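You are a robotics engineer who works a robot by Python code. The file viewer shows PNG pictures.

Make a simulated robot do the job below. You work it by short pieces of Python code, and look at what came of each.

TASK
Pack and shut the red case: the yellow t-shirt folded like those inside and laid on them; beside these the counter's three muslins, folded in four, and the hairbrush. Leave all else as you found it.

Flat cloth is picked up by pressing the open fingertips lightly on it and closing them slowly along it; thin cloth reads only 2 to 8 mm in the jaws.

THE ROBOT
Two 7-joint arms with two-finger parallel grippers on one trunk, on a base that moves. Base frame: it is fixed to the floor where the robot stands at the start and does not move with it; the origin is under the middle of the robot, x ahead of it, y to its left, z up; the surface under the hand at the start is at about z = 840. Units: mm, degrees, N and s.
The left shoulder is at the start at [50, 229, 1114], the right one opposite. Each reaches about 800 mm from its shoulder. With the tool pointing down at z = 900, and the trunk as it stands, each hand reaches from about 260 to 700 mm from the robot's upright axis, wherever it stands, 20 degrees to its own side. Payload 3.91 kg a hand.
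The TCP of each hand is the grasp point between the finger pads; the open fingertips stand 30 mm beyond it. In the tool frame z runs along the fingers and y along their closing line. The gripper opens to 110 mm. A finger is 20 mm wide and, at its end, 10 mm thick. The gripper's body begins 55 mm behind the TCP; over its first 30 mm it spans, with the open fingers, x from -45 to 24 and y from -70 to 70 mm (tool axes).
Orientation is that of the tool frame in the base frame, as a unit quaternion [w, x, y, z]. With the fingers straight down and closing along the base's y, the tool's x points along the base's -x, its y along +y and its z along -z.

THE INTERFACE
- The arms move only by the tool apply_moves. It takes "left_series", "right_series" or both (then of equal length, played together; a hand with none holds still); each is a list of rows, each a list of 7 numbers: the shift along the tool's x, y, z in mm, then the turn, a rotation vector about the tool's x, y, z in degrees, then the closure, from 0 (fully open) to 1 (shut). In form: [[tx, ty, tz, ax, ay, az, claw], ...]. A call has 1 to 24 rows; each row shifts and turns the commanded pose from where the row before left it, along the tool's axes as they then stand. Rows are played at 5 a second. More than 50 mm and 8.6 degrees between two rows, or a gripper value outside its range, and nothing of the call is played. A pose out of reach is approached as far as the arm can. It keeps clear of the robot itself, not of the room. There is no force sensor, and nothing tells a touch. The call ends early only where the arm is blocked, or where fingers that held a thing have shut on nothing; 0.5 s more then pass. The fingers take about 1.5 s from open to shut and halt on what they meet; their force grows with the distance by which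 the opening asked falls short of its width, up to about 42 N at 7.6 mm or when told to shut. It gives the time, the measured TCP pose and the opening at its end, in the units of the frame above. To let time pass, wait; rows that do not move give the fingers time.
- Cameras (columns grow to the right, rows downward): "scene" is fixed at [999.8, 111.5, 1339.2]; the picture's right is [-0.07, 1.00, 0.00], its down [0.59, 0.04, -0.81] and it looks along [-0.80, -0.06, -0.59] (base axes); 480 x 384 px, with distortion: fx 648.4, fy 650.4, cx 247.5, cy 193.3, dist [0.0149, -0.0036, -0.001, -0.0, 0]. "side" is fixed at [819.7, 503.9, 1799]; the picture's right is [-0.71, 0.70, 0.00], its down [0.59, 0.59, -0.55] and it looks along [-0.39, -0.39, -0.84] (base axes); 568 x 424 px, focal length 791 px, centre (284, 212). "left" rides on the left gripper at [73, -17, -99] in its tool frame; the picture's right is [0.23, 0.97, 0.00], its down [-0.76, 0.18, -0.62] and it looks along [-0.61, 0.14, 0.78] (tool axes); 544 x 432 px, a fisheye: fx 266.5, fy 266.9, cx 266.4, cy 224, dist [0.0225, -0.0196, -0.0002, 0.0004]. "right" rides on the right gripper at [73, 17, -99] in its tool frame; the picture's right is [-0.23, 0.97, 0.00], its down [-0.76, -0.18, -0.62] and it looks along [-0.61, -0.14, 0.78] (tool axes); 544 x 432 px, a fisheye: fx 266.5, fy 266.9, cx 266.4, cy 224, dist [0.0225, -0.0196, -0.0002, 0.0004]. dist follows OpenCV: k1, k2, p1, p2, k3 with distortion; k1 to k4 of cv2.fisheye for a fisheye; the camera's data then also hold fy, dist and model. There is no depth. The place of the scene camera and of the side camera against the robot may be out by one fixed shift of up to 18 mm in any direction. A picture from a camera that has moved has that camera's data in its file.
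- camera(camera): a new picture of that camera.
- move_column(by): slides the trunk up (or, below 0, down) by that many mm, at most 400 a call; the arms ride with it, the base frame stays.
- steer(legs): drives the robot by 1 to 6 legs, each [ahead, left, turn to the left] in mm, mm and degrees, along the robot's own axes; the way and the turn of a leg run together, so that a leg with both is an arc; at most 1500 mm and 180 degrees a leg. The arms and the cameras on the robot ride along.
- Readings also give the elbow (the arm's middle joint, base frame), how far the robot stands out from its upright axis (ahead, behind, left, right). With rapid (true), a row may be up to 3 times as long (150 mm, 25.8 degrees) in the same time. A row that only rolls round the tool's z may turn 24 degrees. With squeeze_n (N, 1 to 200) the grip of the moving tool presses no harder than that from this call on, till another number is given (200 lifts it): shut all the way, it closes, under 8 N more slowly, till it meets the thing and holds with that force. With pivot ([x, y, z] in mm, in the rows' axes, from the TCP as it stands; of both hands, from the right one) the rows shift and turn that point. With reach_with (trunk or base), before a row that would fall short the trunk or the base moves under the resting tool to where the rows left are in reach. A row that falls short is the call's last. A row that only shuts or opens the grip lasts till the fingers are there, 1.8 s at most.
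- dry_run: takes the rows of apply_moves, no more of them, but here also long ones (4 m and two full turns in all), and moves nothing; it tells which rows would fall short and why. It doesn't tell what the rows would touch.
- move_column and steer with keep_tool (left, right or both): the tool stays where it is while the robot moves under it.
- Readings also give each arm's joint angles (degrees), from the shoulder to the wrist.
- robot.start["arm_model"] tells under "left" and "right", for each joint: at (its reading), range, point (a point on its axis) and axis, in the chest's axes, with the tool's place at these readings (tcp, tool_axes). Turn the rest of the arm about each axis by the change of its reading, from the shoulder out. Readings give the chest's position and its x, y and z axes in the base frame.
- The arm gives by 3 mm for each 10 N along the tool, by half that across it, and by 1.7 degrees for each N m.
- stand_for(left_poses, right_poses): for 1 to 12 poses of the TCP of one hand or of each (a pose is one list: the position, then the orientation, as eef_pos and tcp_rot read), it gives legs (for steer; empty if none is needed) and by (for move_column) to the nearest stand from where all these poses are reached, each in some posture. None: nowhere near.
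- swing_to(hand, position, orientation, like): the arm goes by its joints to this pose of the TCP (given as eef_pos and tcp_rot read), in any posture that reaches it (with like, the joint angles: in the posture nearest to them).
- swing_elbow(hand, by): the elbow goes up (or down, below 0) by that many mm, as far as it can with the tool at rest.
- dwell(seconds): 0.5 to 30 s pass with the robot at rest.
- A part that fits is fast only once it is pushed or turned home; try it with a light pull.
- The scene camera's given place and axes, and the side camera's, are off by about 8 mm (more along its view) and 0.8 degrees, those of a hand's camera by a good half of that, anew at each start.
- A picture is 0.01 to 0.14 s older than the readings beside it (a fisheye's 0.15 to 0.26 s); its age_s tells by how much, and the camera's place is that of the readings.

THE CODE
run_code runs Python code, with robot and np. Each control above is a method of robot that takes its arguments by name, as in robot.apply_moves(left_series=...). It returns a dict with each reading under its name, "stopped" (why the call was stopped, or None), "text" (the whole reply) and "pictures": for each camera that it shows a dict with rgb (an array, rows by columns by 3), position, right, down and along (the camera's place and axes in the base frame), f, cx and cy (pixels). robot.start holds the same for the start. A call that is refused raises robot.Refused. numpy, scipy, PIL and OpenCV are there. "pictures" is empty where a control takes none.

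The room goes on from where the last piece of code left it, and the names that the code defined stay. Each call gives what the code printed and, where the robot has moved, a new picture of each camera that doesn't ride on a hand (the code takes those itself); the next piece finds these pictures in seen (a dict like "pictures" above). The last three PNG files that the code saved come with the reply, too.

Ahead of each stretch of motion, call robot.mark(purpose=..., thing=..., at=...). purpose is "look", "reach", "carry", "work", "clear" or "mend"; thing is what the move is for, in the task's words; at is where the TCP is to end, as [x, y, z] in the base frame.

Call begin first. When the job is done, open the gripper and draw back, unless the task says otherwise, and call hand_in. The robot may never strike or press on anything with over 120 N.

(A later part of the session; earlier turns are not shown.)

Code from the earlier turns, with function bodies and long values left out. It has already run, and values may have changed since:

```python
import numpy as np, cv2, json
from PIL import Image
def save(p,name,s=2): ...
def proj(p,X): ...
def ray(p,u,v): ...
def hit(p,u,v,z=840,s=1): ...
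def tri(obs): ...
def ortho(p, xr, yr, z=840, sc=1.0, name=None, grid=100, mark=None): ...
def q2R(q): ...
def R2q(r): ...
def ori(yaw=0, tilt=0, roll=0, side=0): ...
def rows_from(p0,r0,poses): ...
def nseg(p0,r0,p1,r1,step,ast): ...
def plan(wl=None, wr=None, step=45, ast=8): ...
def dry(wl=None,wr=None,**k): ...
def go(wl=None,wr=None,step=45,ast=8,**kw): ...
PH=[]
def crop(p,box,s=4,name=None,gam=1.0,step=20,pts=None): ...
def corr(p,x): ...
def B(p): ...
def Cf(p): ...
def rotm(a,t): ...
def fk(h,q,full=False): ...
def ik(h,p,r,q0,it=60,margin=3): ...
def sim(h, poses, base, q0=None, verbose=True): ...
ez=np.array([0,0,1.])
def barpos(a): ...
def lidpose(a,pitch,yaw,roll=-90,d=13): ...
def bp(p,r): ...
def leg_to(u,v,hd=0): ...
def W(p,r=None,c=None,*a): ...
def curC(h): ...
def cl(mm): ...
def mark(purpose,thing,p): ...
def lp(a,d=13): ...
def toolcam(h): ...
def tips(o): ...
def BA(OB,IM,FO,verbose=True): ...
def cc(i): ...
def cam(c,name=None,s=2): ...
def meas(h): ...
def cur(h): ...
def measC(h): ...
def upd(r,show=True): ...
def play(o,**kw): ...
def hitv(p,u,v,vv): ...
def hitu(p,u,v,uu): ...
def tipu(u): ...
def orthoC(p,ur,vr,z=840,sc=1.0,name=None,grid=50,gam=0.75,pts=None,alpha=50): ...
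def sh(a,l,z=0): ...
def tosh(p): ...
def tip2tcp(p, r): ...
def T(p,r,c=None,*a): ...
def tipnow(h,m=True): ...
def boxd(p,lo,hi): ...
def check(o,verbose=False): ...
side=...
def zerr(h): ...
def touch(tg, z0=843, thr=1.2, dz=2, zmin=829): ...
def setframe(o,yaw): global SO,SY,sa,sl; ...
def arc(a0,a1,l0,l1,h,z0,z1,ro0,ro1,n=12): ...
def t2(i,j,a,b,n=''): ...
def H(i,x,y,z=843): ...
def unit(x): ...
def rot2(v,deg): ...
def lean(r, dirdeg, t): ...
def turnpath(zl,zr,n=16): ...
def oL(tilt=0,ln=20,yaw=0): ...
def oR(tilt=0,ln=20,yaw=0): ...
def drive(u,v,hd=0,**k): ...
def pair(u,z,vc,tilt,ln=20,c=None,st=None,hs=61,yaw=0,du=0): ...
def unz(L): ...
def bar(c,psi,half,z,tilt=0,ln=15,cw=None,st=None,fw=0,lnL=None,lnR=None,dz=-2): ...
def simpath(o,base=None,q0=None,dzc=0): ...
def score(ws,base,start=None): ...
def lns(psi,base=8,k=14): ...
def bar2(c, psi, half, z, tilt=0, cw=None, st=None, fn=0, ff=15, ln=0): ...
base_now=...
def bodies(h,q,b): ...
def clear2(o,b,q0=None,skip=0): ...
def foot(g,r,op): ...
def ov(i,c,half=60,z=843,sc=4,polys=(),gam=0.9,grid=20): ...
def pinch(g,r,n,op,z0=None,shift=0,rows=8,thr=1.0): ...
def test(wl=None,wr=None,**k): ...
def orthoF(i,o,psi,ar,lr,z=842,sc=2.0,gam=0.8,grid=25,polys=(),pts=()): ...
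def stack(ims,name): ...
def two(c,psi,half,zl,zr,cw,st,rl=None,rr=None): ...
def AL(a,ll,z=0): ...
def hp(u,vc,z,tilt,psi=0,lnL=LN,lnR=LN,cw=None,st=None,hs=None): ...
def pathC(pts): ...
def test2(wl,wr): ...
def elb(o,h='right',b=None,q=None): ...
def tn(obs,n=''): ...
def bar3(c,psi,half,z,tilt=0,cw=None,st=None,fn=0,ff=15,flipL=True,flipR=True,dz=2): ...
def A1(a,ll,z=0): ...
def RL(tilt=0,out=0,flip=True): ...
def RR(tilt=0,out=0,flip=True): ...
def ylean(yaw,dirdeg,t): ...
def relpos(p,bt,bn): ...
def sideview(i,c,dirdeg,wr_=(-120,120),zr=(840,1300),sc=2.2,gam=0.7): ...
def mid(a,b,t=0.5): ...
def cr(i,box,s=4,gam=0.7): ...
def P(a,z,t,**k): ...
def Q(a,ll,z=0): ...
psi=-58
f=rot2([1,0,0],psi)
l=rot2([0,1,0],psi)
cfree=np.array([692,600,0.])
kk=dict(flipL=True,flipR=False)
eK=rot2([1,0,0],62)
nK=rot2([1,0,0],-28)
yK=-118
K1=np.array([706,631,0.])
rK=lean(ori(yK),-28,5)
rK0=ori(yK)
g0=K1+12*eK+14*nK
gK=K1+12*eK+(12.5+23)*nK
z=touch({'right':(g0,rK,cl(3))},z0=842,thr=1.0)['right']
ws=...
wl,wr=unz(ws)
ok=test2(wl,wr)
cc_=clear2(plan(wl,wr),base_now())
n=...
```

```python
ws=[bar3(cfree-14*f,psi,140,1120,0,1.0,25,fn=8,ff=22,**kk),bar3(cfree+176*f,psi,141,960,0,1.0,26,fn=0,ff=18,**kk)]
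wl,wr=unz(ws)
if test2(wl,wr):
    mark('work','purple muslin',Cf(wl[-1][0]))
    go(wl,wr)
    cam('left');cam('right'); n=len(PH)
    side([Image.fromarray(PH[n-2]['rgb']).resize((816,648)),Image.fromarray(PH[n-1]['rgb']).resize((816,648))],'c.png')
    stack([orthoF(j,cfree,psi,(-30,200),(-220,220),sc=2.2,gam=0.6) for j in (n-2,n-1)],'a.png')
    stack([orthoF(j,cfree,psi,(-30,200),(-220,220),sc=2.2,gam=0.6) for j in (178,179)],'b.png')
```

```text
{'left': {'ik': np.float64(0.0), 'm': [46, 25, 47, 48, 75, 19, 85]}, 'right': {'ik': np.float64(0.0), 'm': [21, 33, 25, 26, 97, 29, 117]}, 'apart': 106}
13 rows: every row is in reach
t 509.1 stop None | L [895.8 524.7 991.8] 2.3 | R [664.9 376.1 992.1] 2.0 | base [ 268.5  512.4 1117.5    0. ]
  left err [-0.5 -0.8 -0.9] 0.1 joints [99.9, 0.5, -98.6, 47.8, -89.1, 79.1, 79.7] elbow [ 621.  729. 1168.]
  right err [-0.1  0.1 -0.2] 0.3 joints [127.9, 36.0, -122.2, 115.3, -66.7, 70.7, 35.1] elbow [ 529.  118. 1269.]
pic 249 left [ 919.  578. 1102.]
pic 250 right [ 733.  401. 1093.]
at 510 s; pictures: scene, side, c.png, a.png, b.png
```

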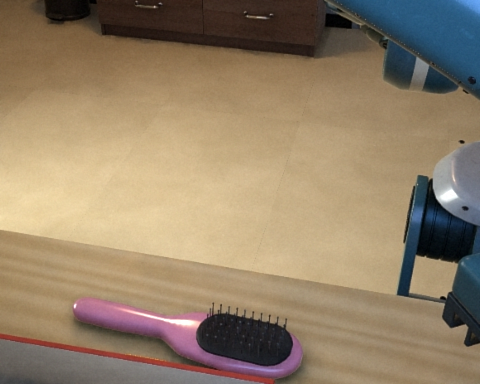

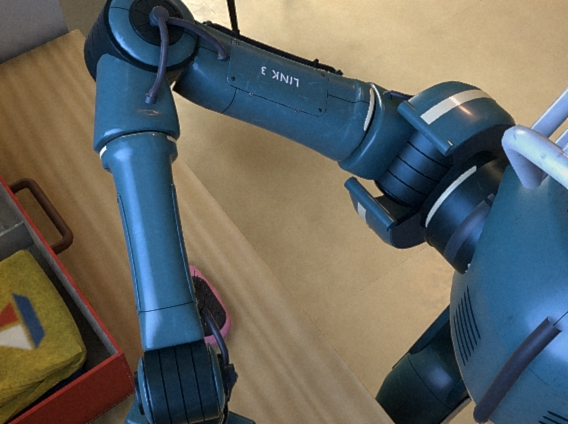

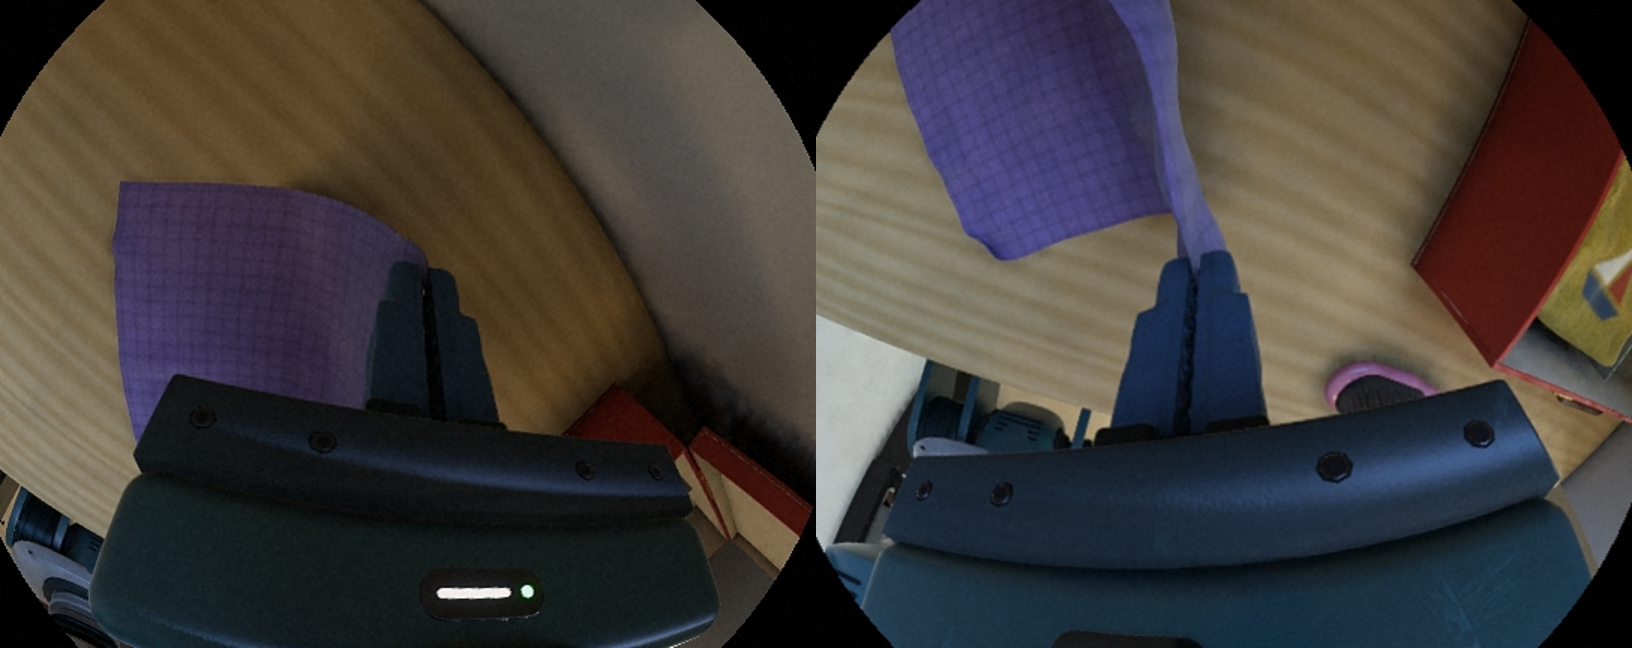

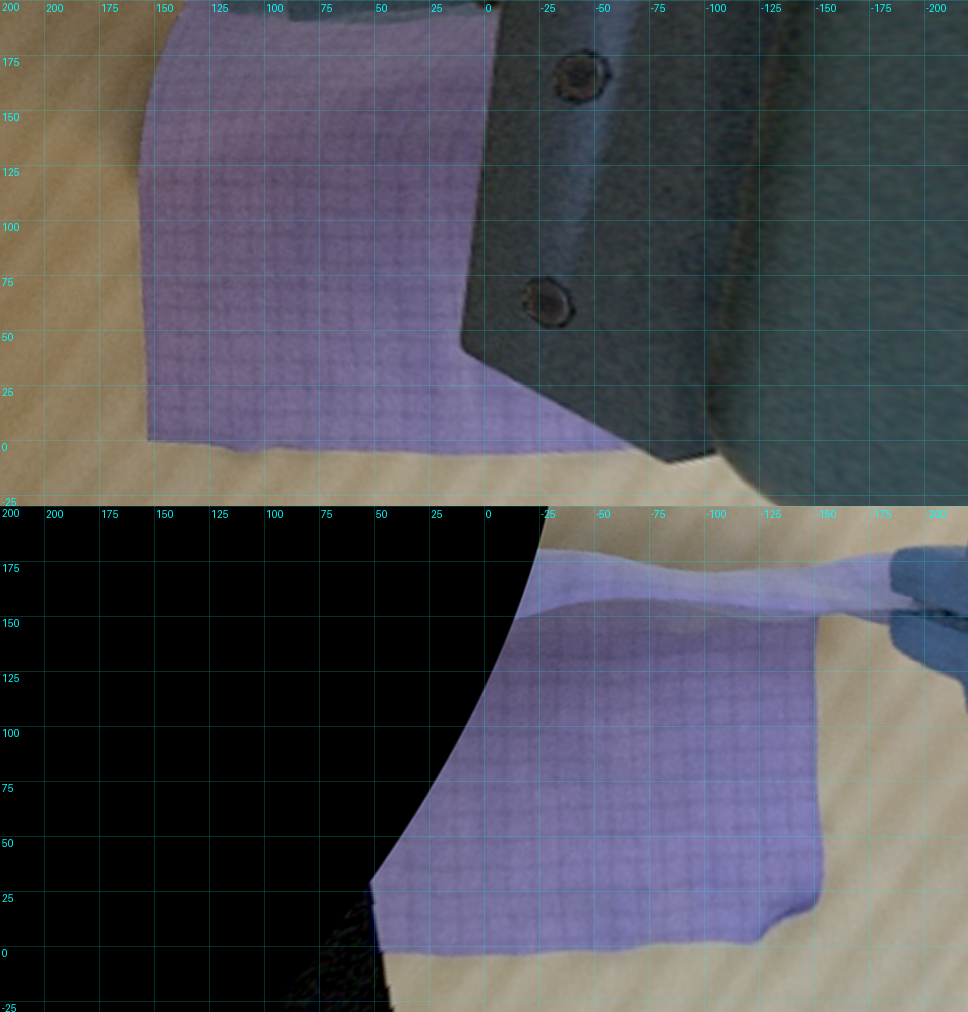

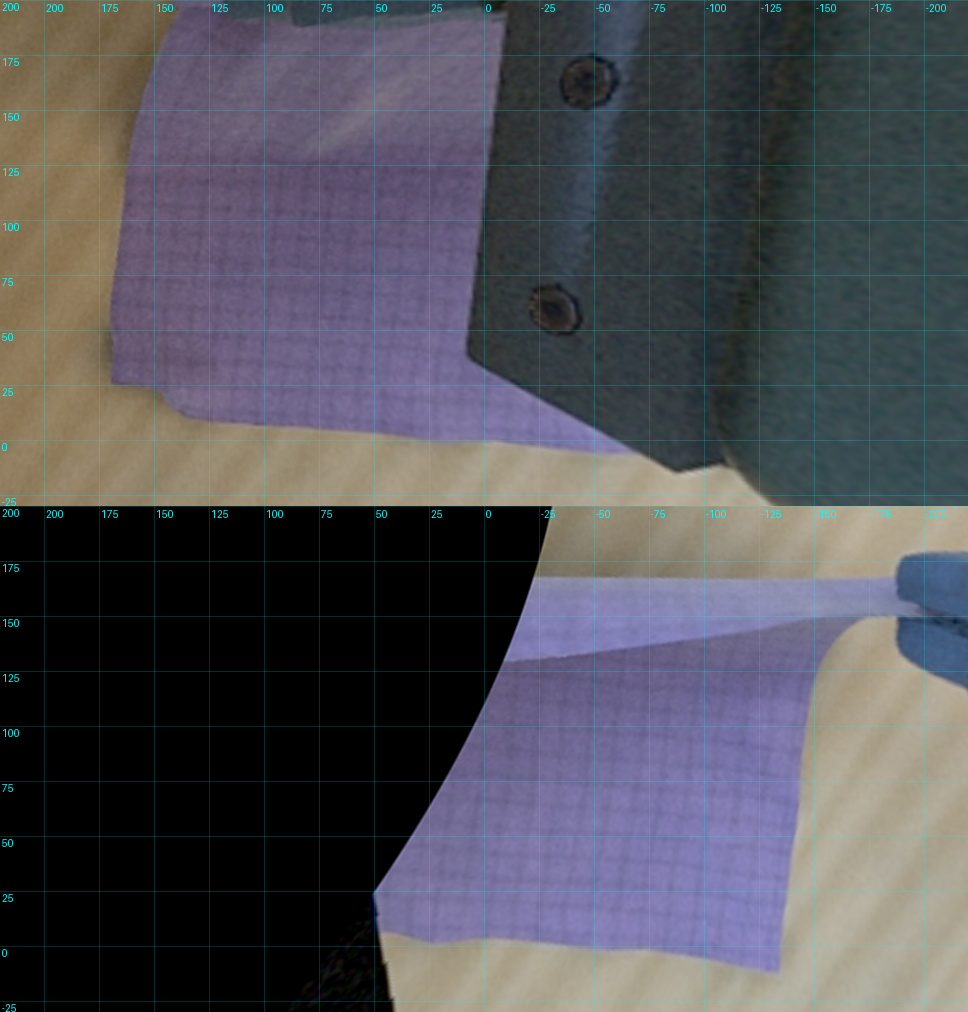

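```python
cL=cfree-2*f+153*l; cR=cfree+1*f-152*l
o1=(cL+cR)/2; l1=unit(cL-cR); f1=rot2(l1,-90); psi1=np.degrees(np.arctan2(f1[1],f1[0])); print(o1,psi1,np.linalg.norm(cL-cR))
mL,mR=55,55; lL,lR=141,-142
wl=[T(A1(170,lL,938),RL(6,20),1.0,25),T(A1(106,lL,898),RL(-2,17),1.0,25),T(A1(mL-10,lL,868),RL(-8,13),1.0,20),T(A1(mL+1,lL,846),RL(0.7,10),1.0,-2)]
wr=[T(A1(170,lR,943),RR(0,0,False),1.0,25),T(A1(106,lR,901),RR(-6,0,False),1.0,25),T(A1(mR-10,lR,870),RR(-12,0,False),1.0,20),T(A1(mR+1,lR,849),RR(-1,0,False),1.0,-2)]
mark('work','purple muslin',Cf(wl[-1][0]))
if test2(wl,wr):
    go(wl,wr)
    cam('left');cam('right'); n=len(PH)
    side([Image.fromarray(PH[n-2]['rgb']).resize((816,648)),Image.fromarray(PH[n-1]['rgb']).resize((816,648))],'c.png')
    side([orthoF(n-2,o1,psi1,(-40,190),(20,220),sc=3),orthoF(n-1,o1,psi1,(-40,190),(-220,-20),sc=3)],'a.png')
```

```text
[692.15906442 600.68898368   0.        ] -57.436453129186 305.0147537415198
{'left': {'ik': np.float64(0.3), 'm': [70, 25, 38, 53, 69, 30, 82]}, 'right': {'ik': np.float64(0.0), 'm': [44, 36, 21, 25, 86, 45, 111]}, 'apart': 86}
10 rows: every row is in reach
t 512.2 stop None | L [836.8 626.6 877.5] 2.3 | R [602.9 476.3 879.2] 2.0 | base [ 268.5  512.4 1117.3    0. ]
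  left err [ 0.2 -0.3  0.1] 0.2 joints [94.3, 19.1, -107.2, 73.0, -91.6, 74.9, 87.4] elbow [ 613.  829. 1133.]
  right err [ 0.  -0.3  0. ] 0.4 joints [115.7, 14.6, -125.1, 118.5, -77.9, 53.7, 59.5] elbow [ 595.  225. 1239.]
pic 251 left [874. 671. 987.]
pic 252 right [674. 500. 978.]
at 512 s; pictures: scene, side, c.png, a.png
```

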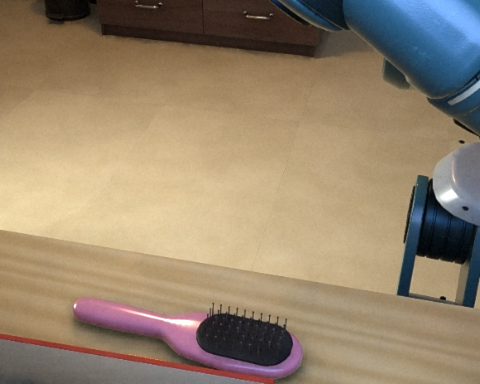

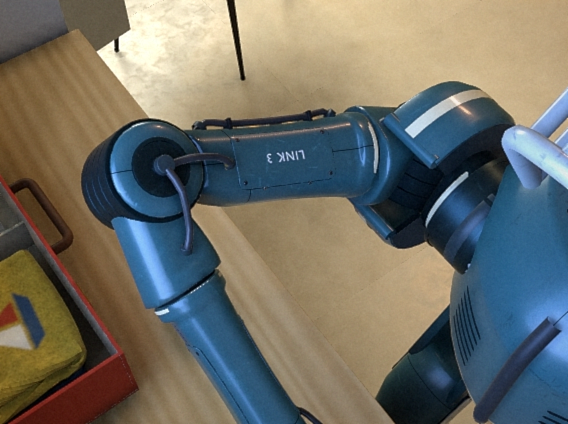

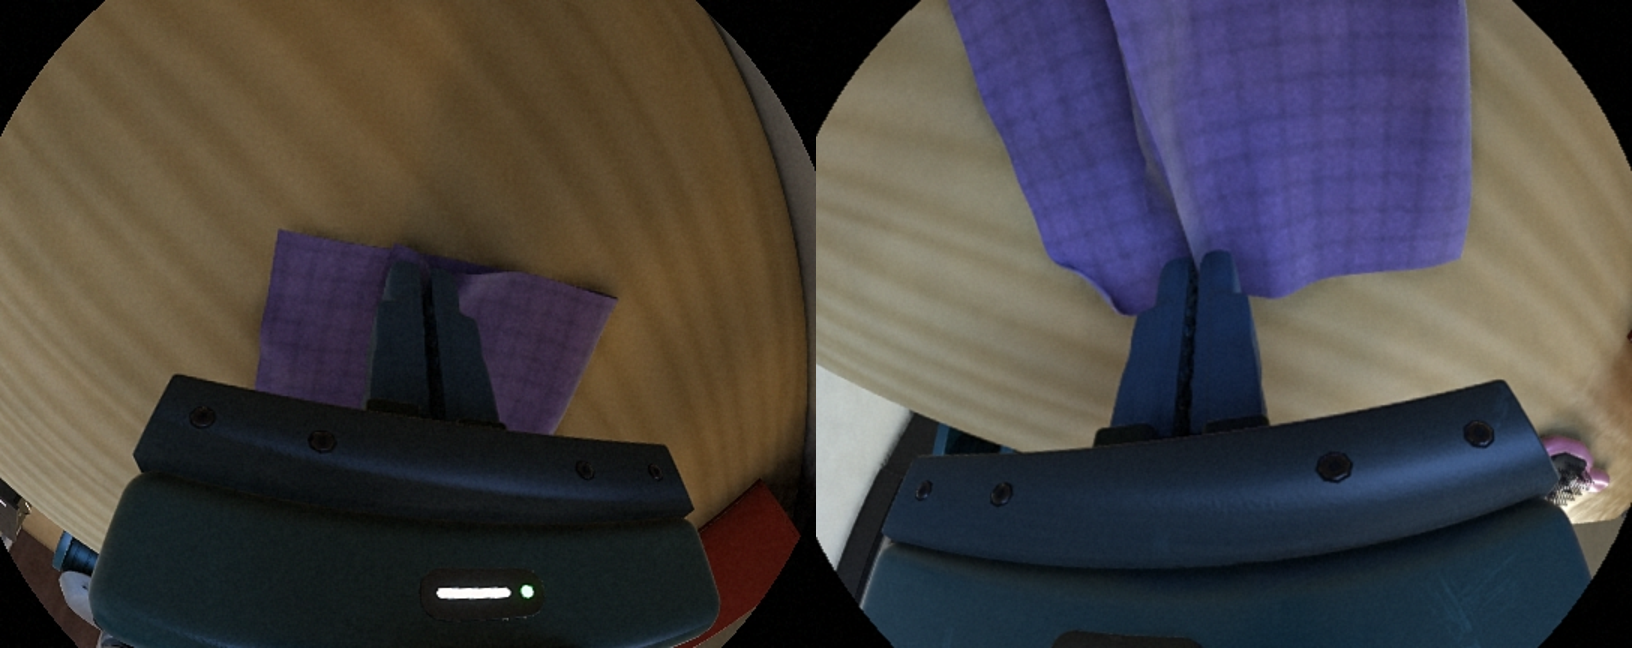

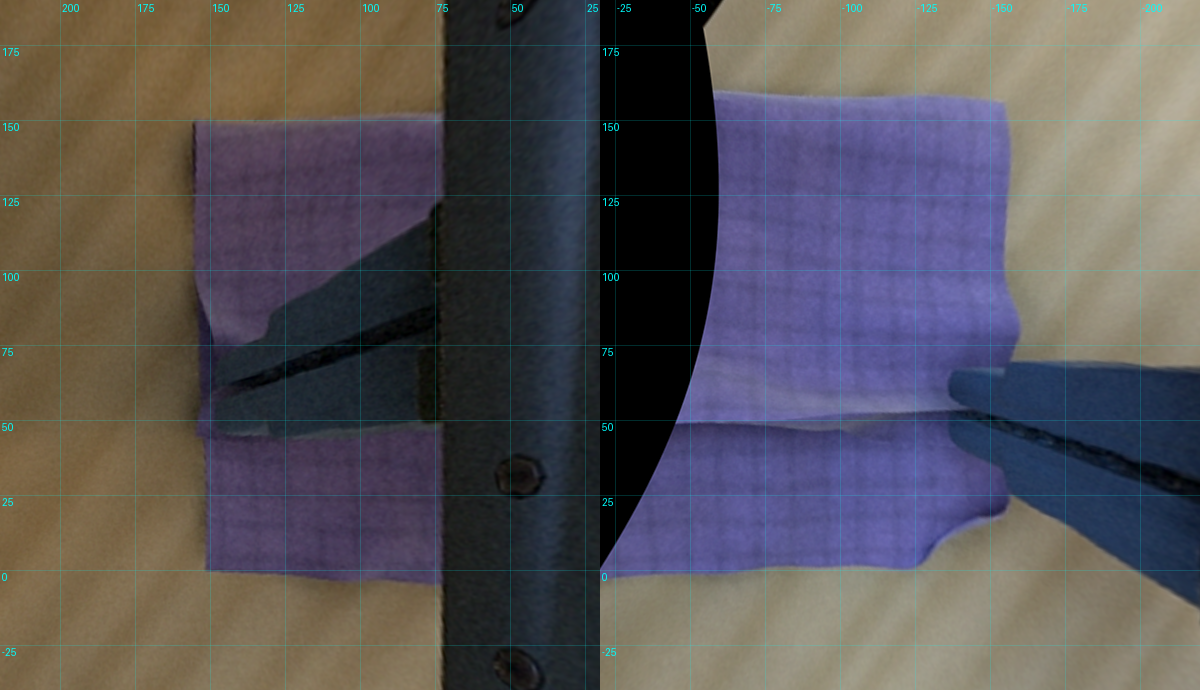

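```python
mark('work','purple muslin',A1(34,lL+3,871))
z=touch({'left':(A1(mL+1,lL),RL(0.7,10),1.0),'right':(A1(mR+1,lR),RR(-1,0,False),1.0)},z0={'left':838.5,'right':841.5},thr=0.8)
go([T(A1(34,lL+3,z['left']),RL(0.7,10),cl(48),-9)],[T(A1(35,lR-3,z['right']),RR(-1,0,False),cl(48),-9)])
cam('left');cam('right'); n=len(PH)
side([Image.fromarray(PH[n-2]['rgb']).resize((816,648)),Image.fromarray(PH[n-1]['rgb']).resize((816,648))],'c.png')
side([orthoF(n-2,o1,psi1,(-40,190),(20,220),sc=3),orthoF(n-1,o1,psi1,(-40,190),(-220,-20),sc=3)],'a.png')
```

```text
left cmd 838.5 give 1.7 tip [841.3 629.1 840.3] | right cmd 841.5 give 2.2 tip [602.2 477.3 843.7] | 
t 515.1 stop None | L [827.  645.2 871.2] 47.5 | R [590.  492.4 873.9] 48.2 | base [ 268.5  512.4 1117.1    0. ]
  left err [-0.2 -1.8  1.3] 0.2 joints [94.3, 23.0, -107.9, 77.7, -93.0, 73.9, 88.2] elbow [ 607.  849. 1133.]
  right err [ 0.9 -0.3  2.2] 0.5 joints [115.7, 10.5, -124.8, 118.5, -78.3, 52.7, 63.7] elbow [ 598.  247. 1240.]
pic 253 left [864. 690. 981.]
pic 254 right [661. 517. 973.]
at 515 s; pictures: scene, side, c.png, a.png
```

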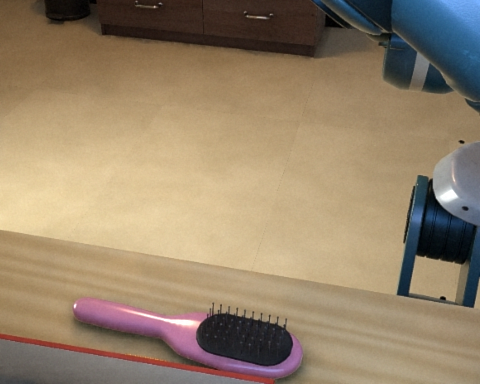

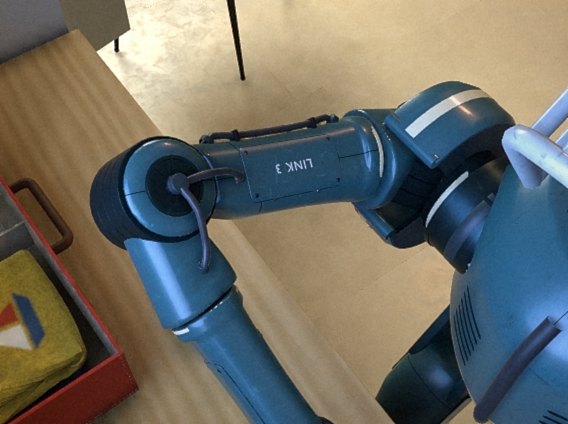

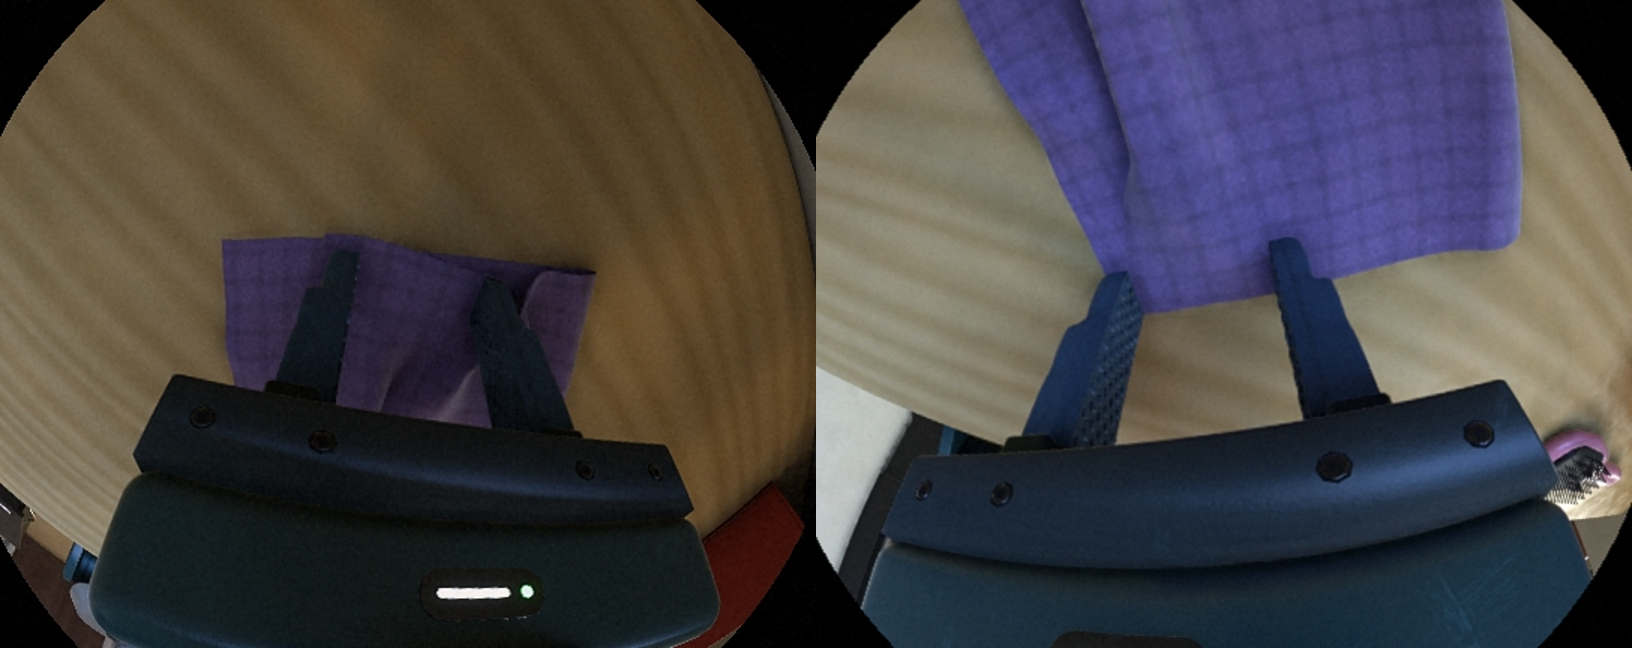

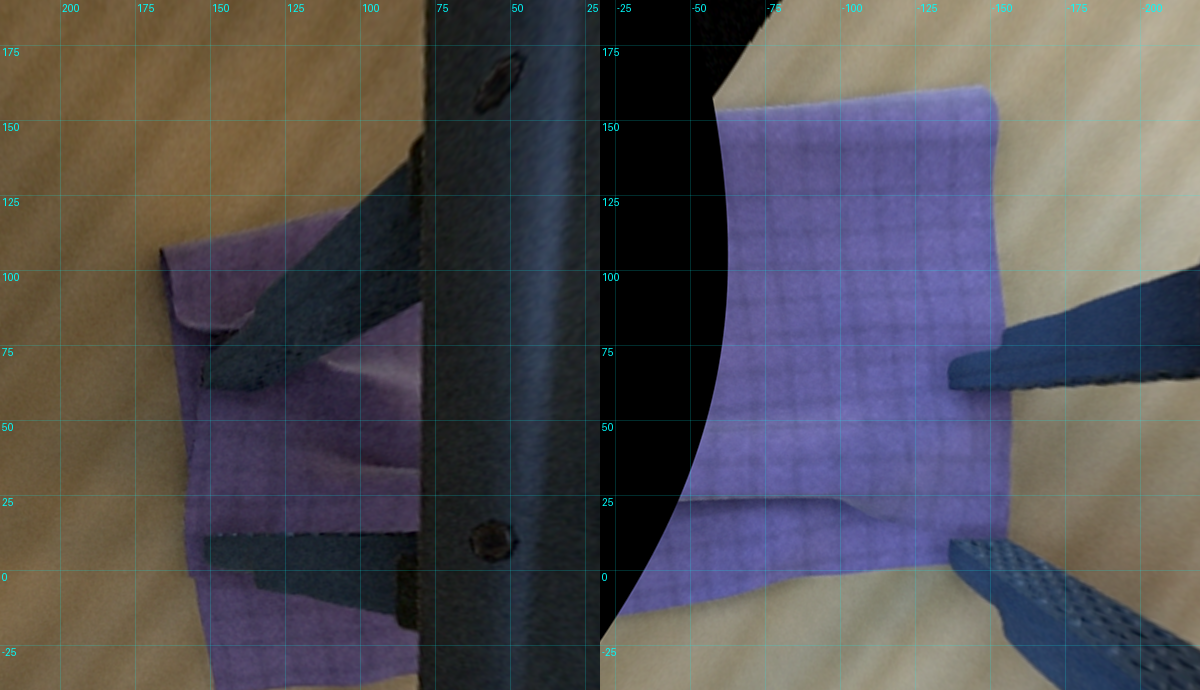

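```python
psi2=psi1+90; r2L=oL(0,22,psi2); r2R=oR(0,22,psi2); rI=oL(0,8,psi2)
wl=[T(A1(34,lL+3,868),RL(0.7,10),cl(48),14),T(A1(60,125,895),mid(RL(0,10),rI),cl(60)),T(A1(85,108,890),rI,cl(70))]
wr=[T(A1(35,lR-3,870),RR(-1,0,False),cl(48),14),T(A1(110,-125,905),mid(RR(0,0,False),r2R),cl(48)),T(A1(135,-85,905),r2R,cl(48))]
ok=test2(wl,wr); cc_=clear2(plan(wl,wr),base_now())
if ok and cc_['apart']>=12:
    mark('mend','purple muslin',A1(85,108,920))
    go(wl,wr)
    cam('left');cam('right'); n=len(PH)
    side([Image.fromarray(PH[n-2]['rgb']).resize((816,648)),Image.fromarray(PH[n-1]['rgb']).resize((816,648))],'c.png')
    stack([orthoF(j,o1,psi1,(-60,180),(-200,200),sc=2.2,gam=0.65) for j in (n-2,n-1)],'a.png')
```

```text
{'left': {'ik': np.float64(0.1), 'm': [71, 44, 39, 63, 71, 38, 83]}, 'right': {'ik': np.float64(0.2), 'm': [51, 33, 23, 23, 86, 45, 105]}, 'apart': 73}
15 rows: every row is in reach
t 518.9 stop None | L [826.7 590.3 920.9] 68.6 | R [699.3 432.3 937. ] 48.0 | base [ 268.5  512.4 1117.6    0. ]
  left err [ 0.  -0.4 -0.2] 0.2 joints [94.6, 20.3, -99.3, 72.8, -82.8, 75.9, -5.9] elbow [ 611.  835. 1138.]
  right err [0.  0.6 0.4] 0.2 joints [102.0, 35.2, -106.7, 98.0, -60.9, 69.6, -67.7] elbow [ 576.  124. 1167.]
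pic 255 left [ 873.  550. 1029.]
pic 256 right [ 697.  468. 1056.]
at 519 s; pictures: scene, side, c.png, a.png
```

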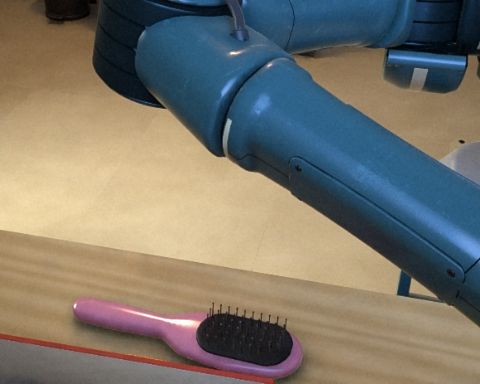

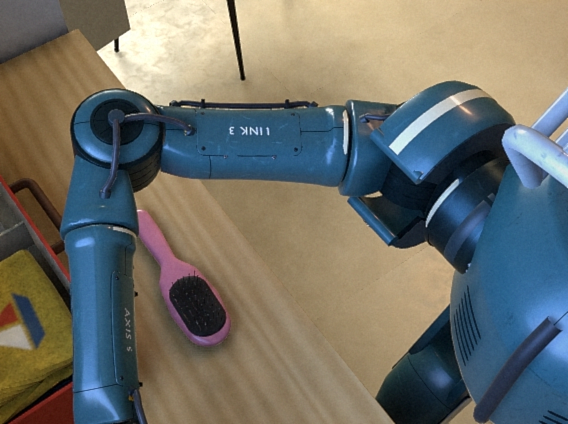

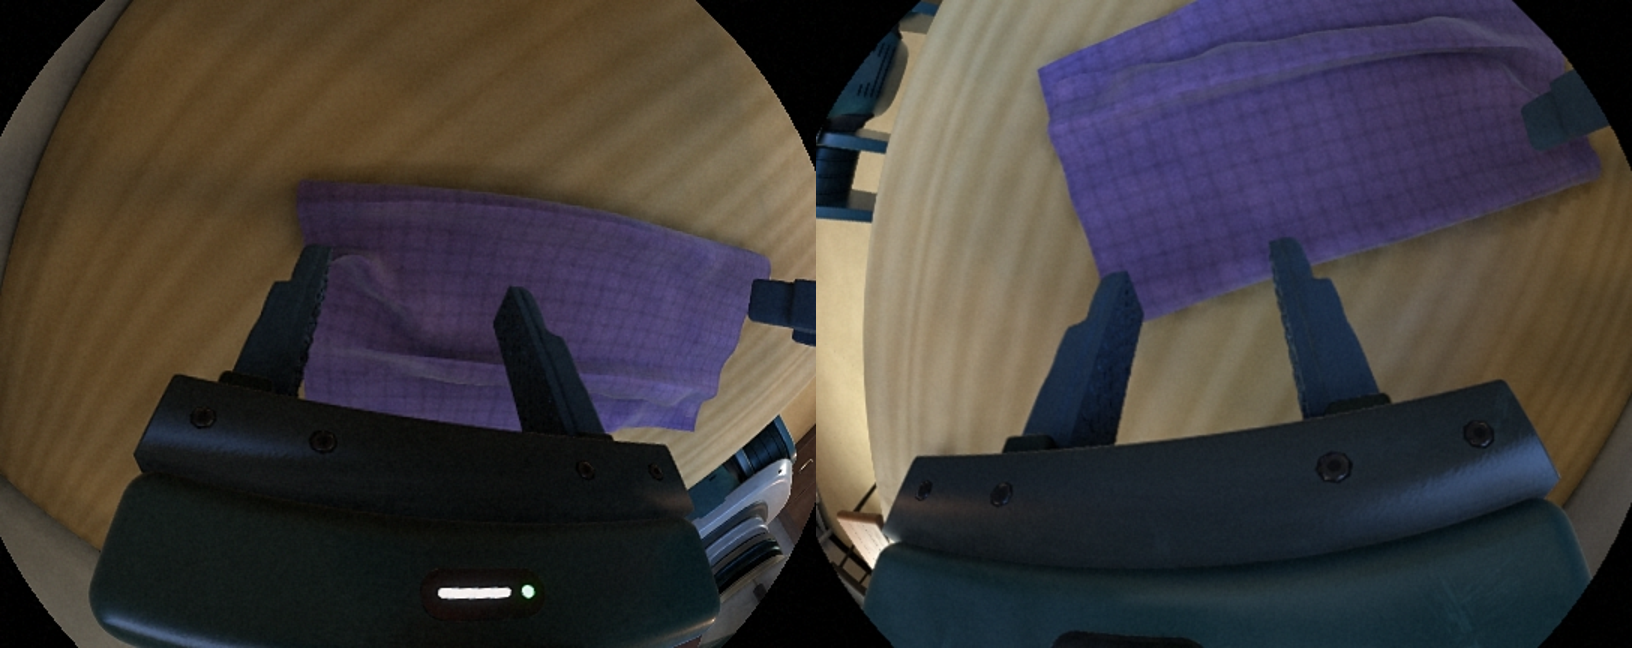

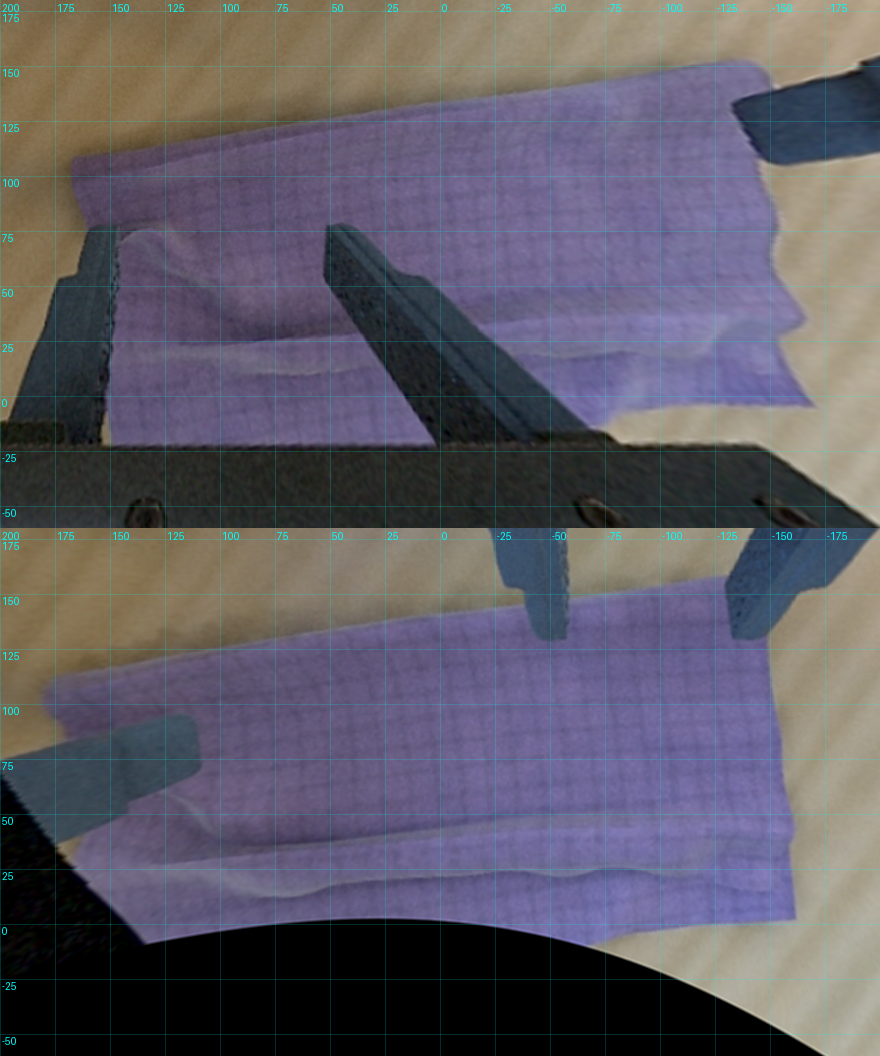

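```python
rI=oL(0,0,psi2+6); lI=rot2(l1,6)
wl=[T(A1(100,94,868),rI,cl(96),20),T(A1(97,94,847),rI,cl(96),12),T(A1(88,93,844.5),rI,cl(96),10),T(A1(18,86,844.5),rI,cl(96),10)]
print(clear2(plan(wl,[T(tipnow('right',False),curC('right')[1],None)]*4),base_now()))
if test(wl,None):
    mark('mend','purple muslin',A1(18,86,874))
    go(wl,None)
    cam('left');cam('right'); n=len(PH)
    side([Image.fromarray(PH[n-2]['rgb']).resize((816,648)),Image.fromarray(PH[n-1]['rgb']).resize((816,648))],'c.png')
    stack([orthoF(j,o1,psi1,(-60,180),(-200,200),sc=2.2,gam=0.65) for j in (n-2,n-1)],'a.png')
```

```text
{'left': {'ik': np.float64(0.2), 'm': [75, 35, 41, 57, 78, 33, 165]}, 'right': {'ik': np.float64(0.0), 'm': [67, 57, 40, 45, 102, 45, 105]}, 'apart': 44}
left ik 0.2 case 273 (row 1) lid 283 wall/counter 89 q [  94.   28. -105.   86.  -86.   77.    6.]
hands apart 46 (row 1)
13 rows: every row is in reach
t 521.9 stop None | L [773.6 630.9 874.4] 95.9 | R [699.3 432.3 937. ] 48.0 | base [ 268.5  512.5 1117.6    0. ]
  left err [-0.7 -0.9 -0.1] 0.5 joints [93.1, 26.9, -104.2, 85.5, -86.1, 77.1, 5.9] elbow [ 599.  869. 1128.]
pic 257 left [833. 584. 974.]
pic 258 right [ 697.  468. 1056.]
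at 522 s; pictures: scene, side, c.png, a.png
```

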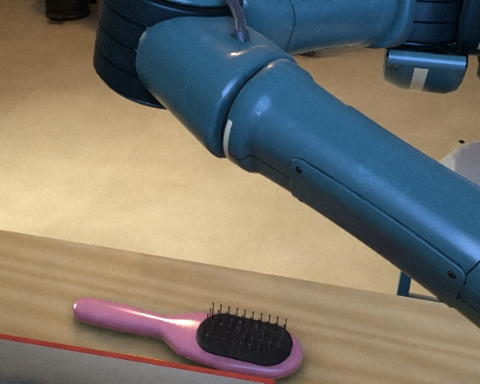

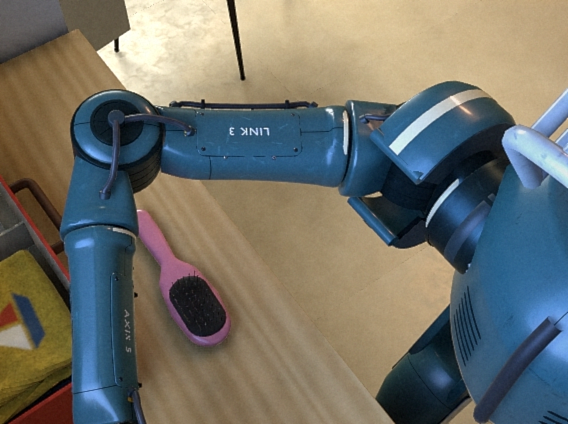

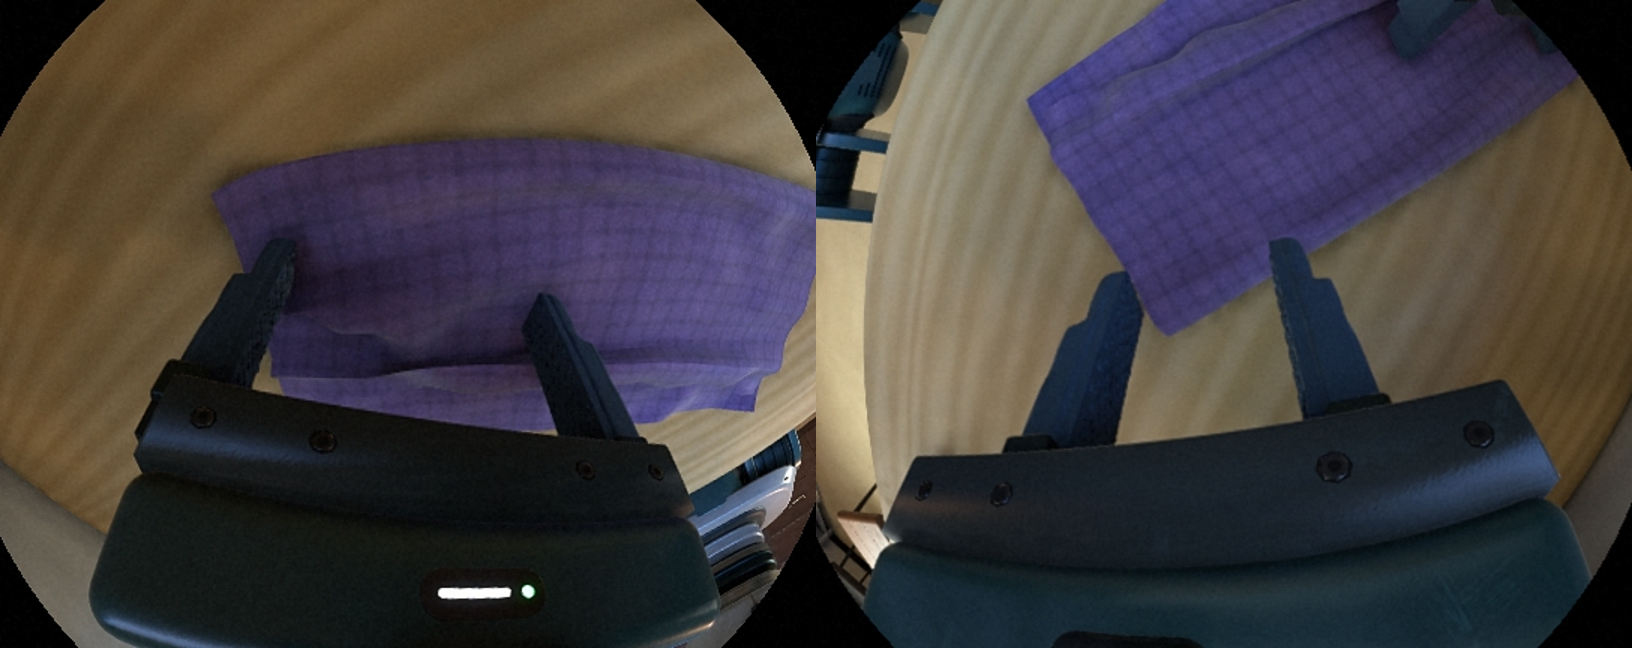

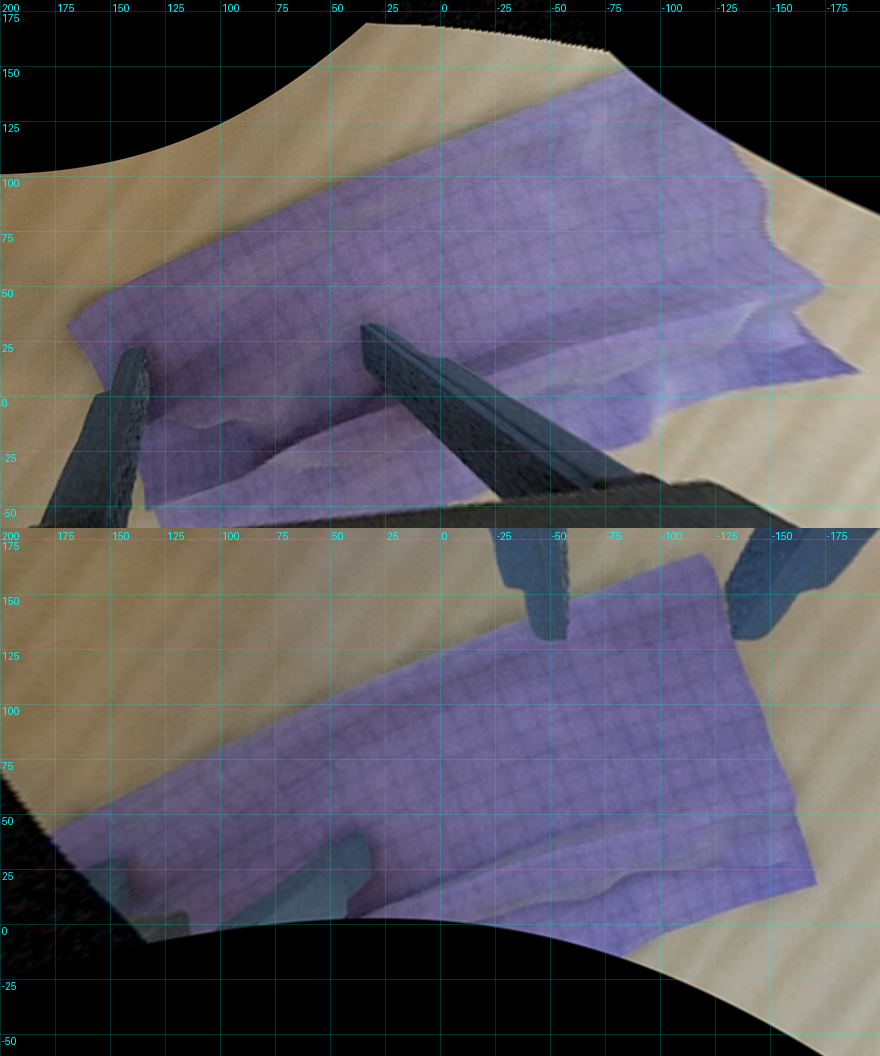

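```python
tl=tipnow('left',False); o1=A1(-44,-35); psi1=psi1+22.7; f1=rot2([1,0,0],psi1); l1=rot2([0,1,0],psi1)
psi2=psi1+90; r2L=oL(0,22,psi2); r2R=oR(0,22,psi2)
wl=[T(tl+28*ez,rI,cl(90),14),T(A1(12,10,890),r2L,cl(50))]
wr=[T(tipnow('right',False),curC('right')[1],cl(48)),T(A1(138,-2,893),r2R,cl(50))]
ok=test2(wl,wr); cc_=clear2(plan(wl,wr),base_now())
if ok and cc_['apart']>=12:
    mark('reach','purple muslin',A1(12,10,920))
    go(wl,wr)
    cam('left');cam('right'); n=len(PH)
    side([Image.fromarray(PH[n-2]['rgb']).resize((816,648)),Image.fromarray(PH[n-1]['rgb']).resize((816,648))],'c.png')
    stack([orthoF(j,o1,psi1,(-40,190),(-200,200),sc=2.3,gam=0.65) for j in (n-2,n-1)],'a.png')
```

```text
{'left': {'ik': np.float64(0.2), 'm': [70, 51, 42, 10, 55, 34, 117]}, 'right': {'ik': np.float64(0.1), 'm': [67, 30, 40, 45, 102, 32, 77]}, 'apart': 31}
6 rows: every row is in reach
t 523.8 stop None | L [644.2 625.7 922.2] 50.2 | R [760.  533.2 925.1] 51.0 | base [ 268.5  512.4 1117.     0. ]
  left err [-1.1 -1.   0.6] 0.3 joints [98.8, 47.2, -103.7, 132.5, -108.6, 66.9, 54.9] elbow [ 537.  960. 1147.]
  right err [-0.4  0.9  0.5] 0.3 joints [94.5, 7.6, -101.7, 61.7, -58.5, 83.9, -94.9] elbow [ 625.  266. 1137.]
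pic 259 left [ 680.  622. 1041.]
pic 260 right [ 744.  565. 1044.]
at 524 s; pictures: scene, side, c.png, a.png
```

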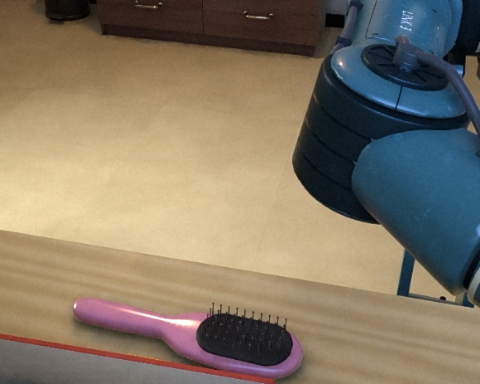

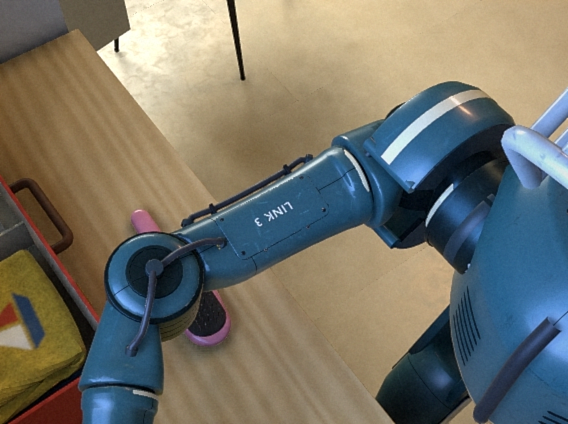

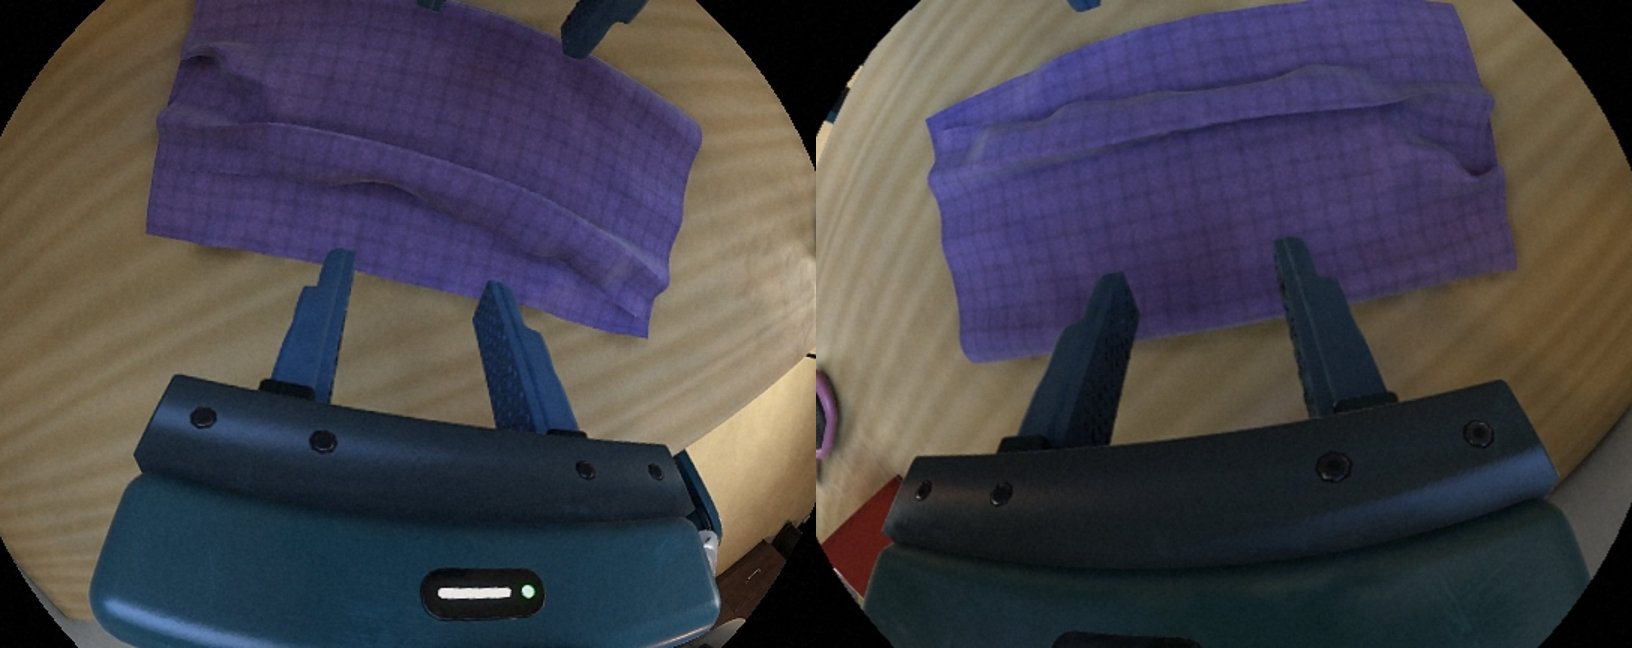

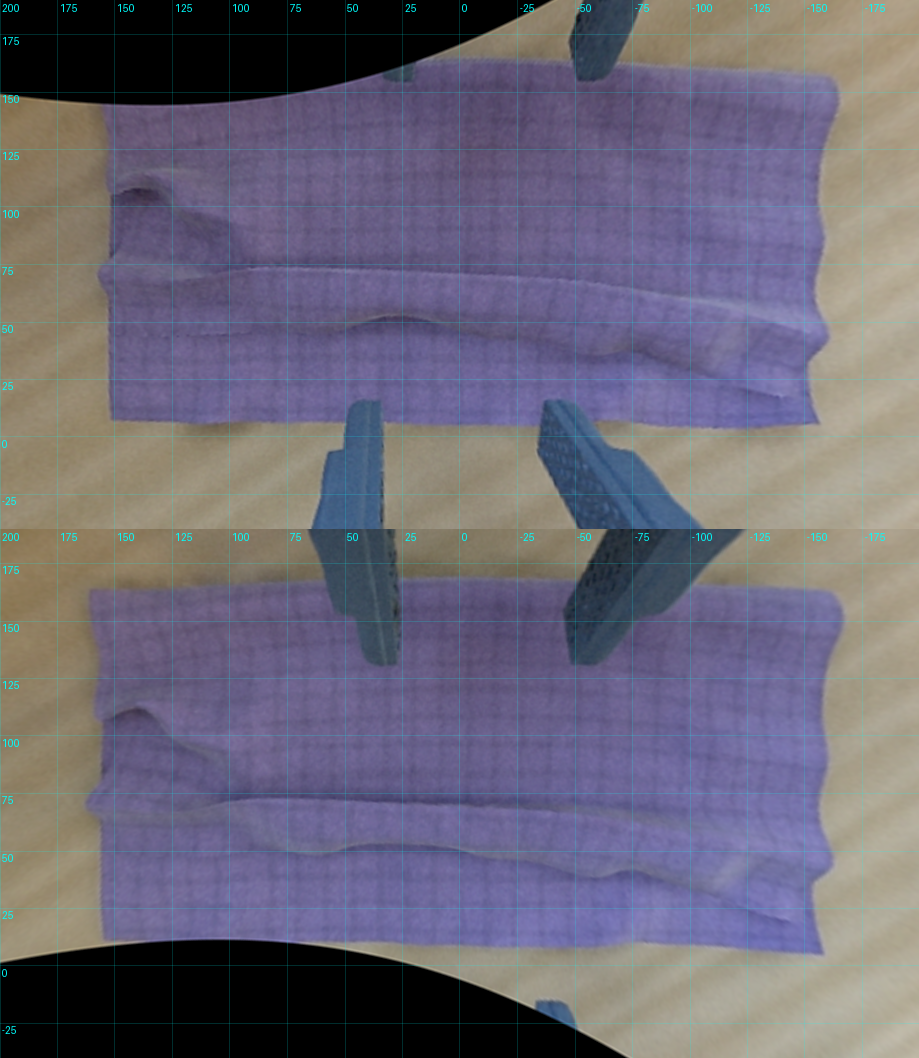

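```python
rsL=oL(0,31,psi2); rsR=oR(0,31,psi2)
wl=[T(A1(60,52,866),rsL,cl(106),25),T(A1(63.5,52,850),rsL,cl(106),12)]
wr=[T(A1(150,50,868),rsR,cl(90),25),T(A1(147,50,853),rsR,cl(90),12)]
print(test2(wl,wr))
print(clear2(plan(wl+[T(A1(63.5,52,839),rsL,cl(106)),T(A1(29,52,839),rsL,cl(106))],wr+[T(A1(147,50,840),rsR,cl(90))]*2),base_now()))
```

```text
{'left': {'ik': np.float64(0.1), 'm': [72, 72, 40, 13, 41, 51, 119]}, 'right': {'ik': np.float64(0.3), 'm': [78, 5, 46, 7, 107, 16, 53]}, 'apart': 50}
5 rows: every row is in reach
True
{'left': {'ik': np.float64(0.3), 'm': [72, 72, 38, 13, 37, 51, 119]}, 'right': {'ik': np.float64(1.2), 'm': [78, 4, 46, 5, 107, 16, 52]}, 'apart': 49}
at 524 s; pictures: scene, side
```

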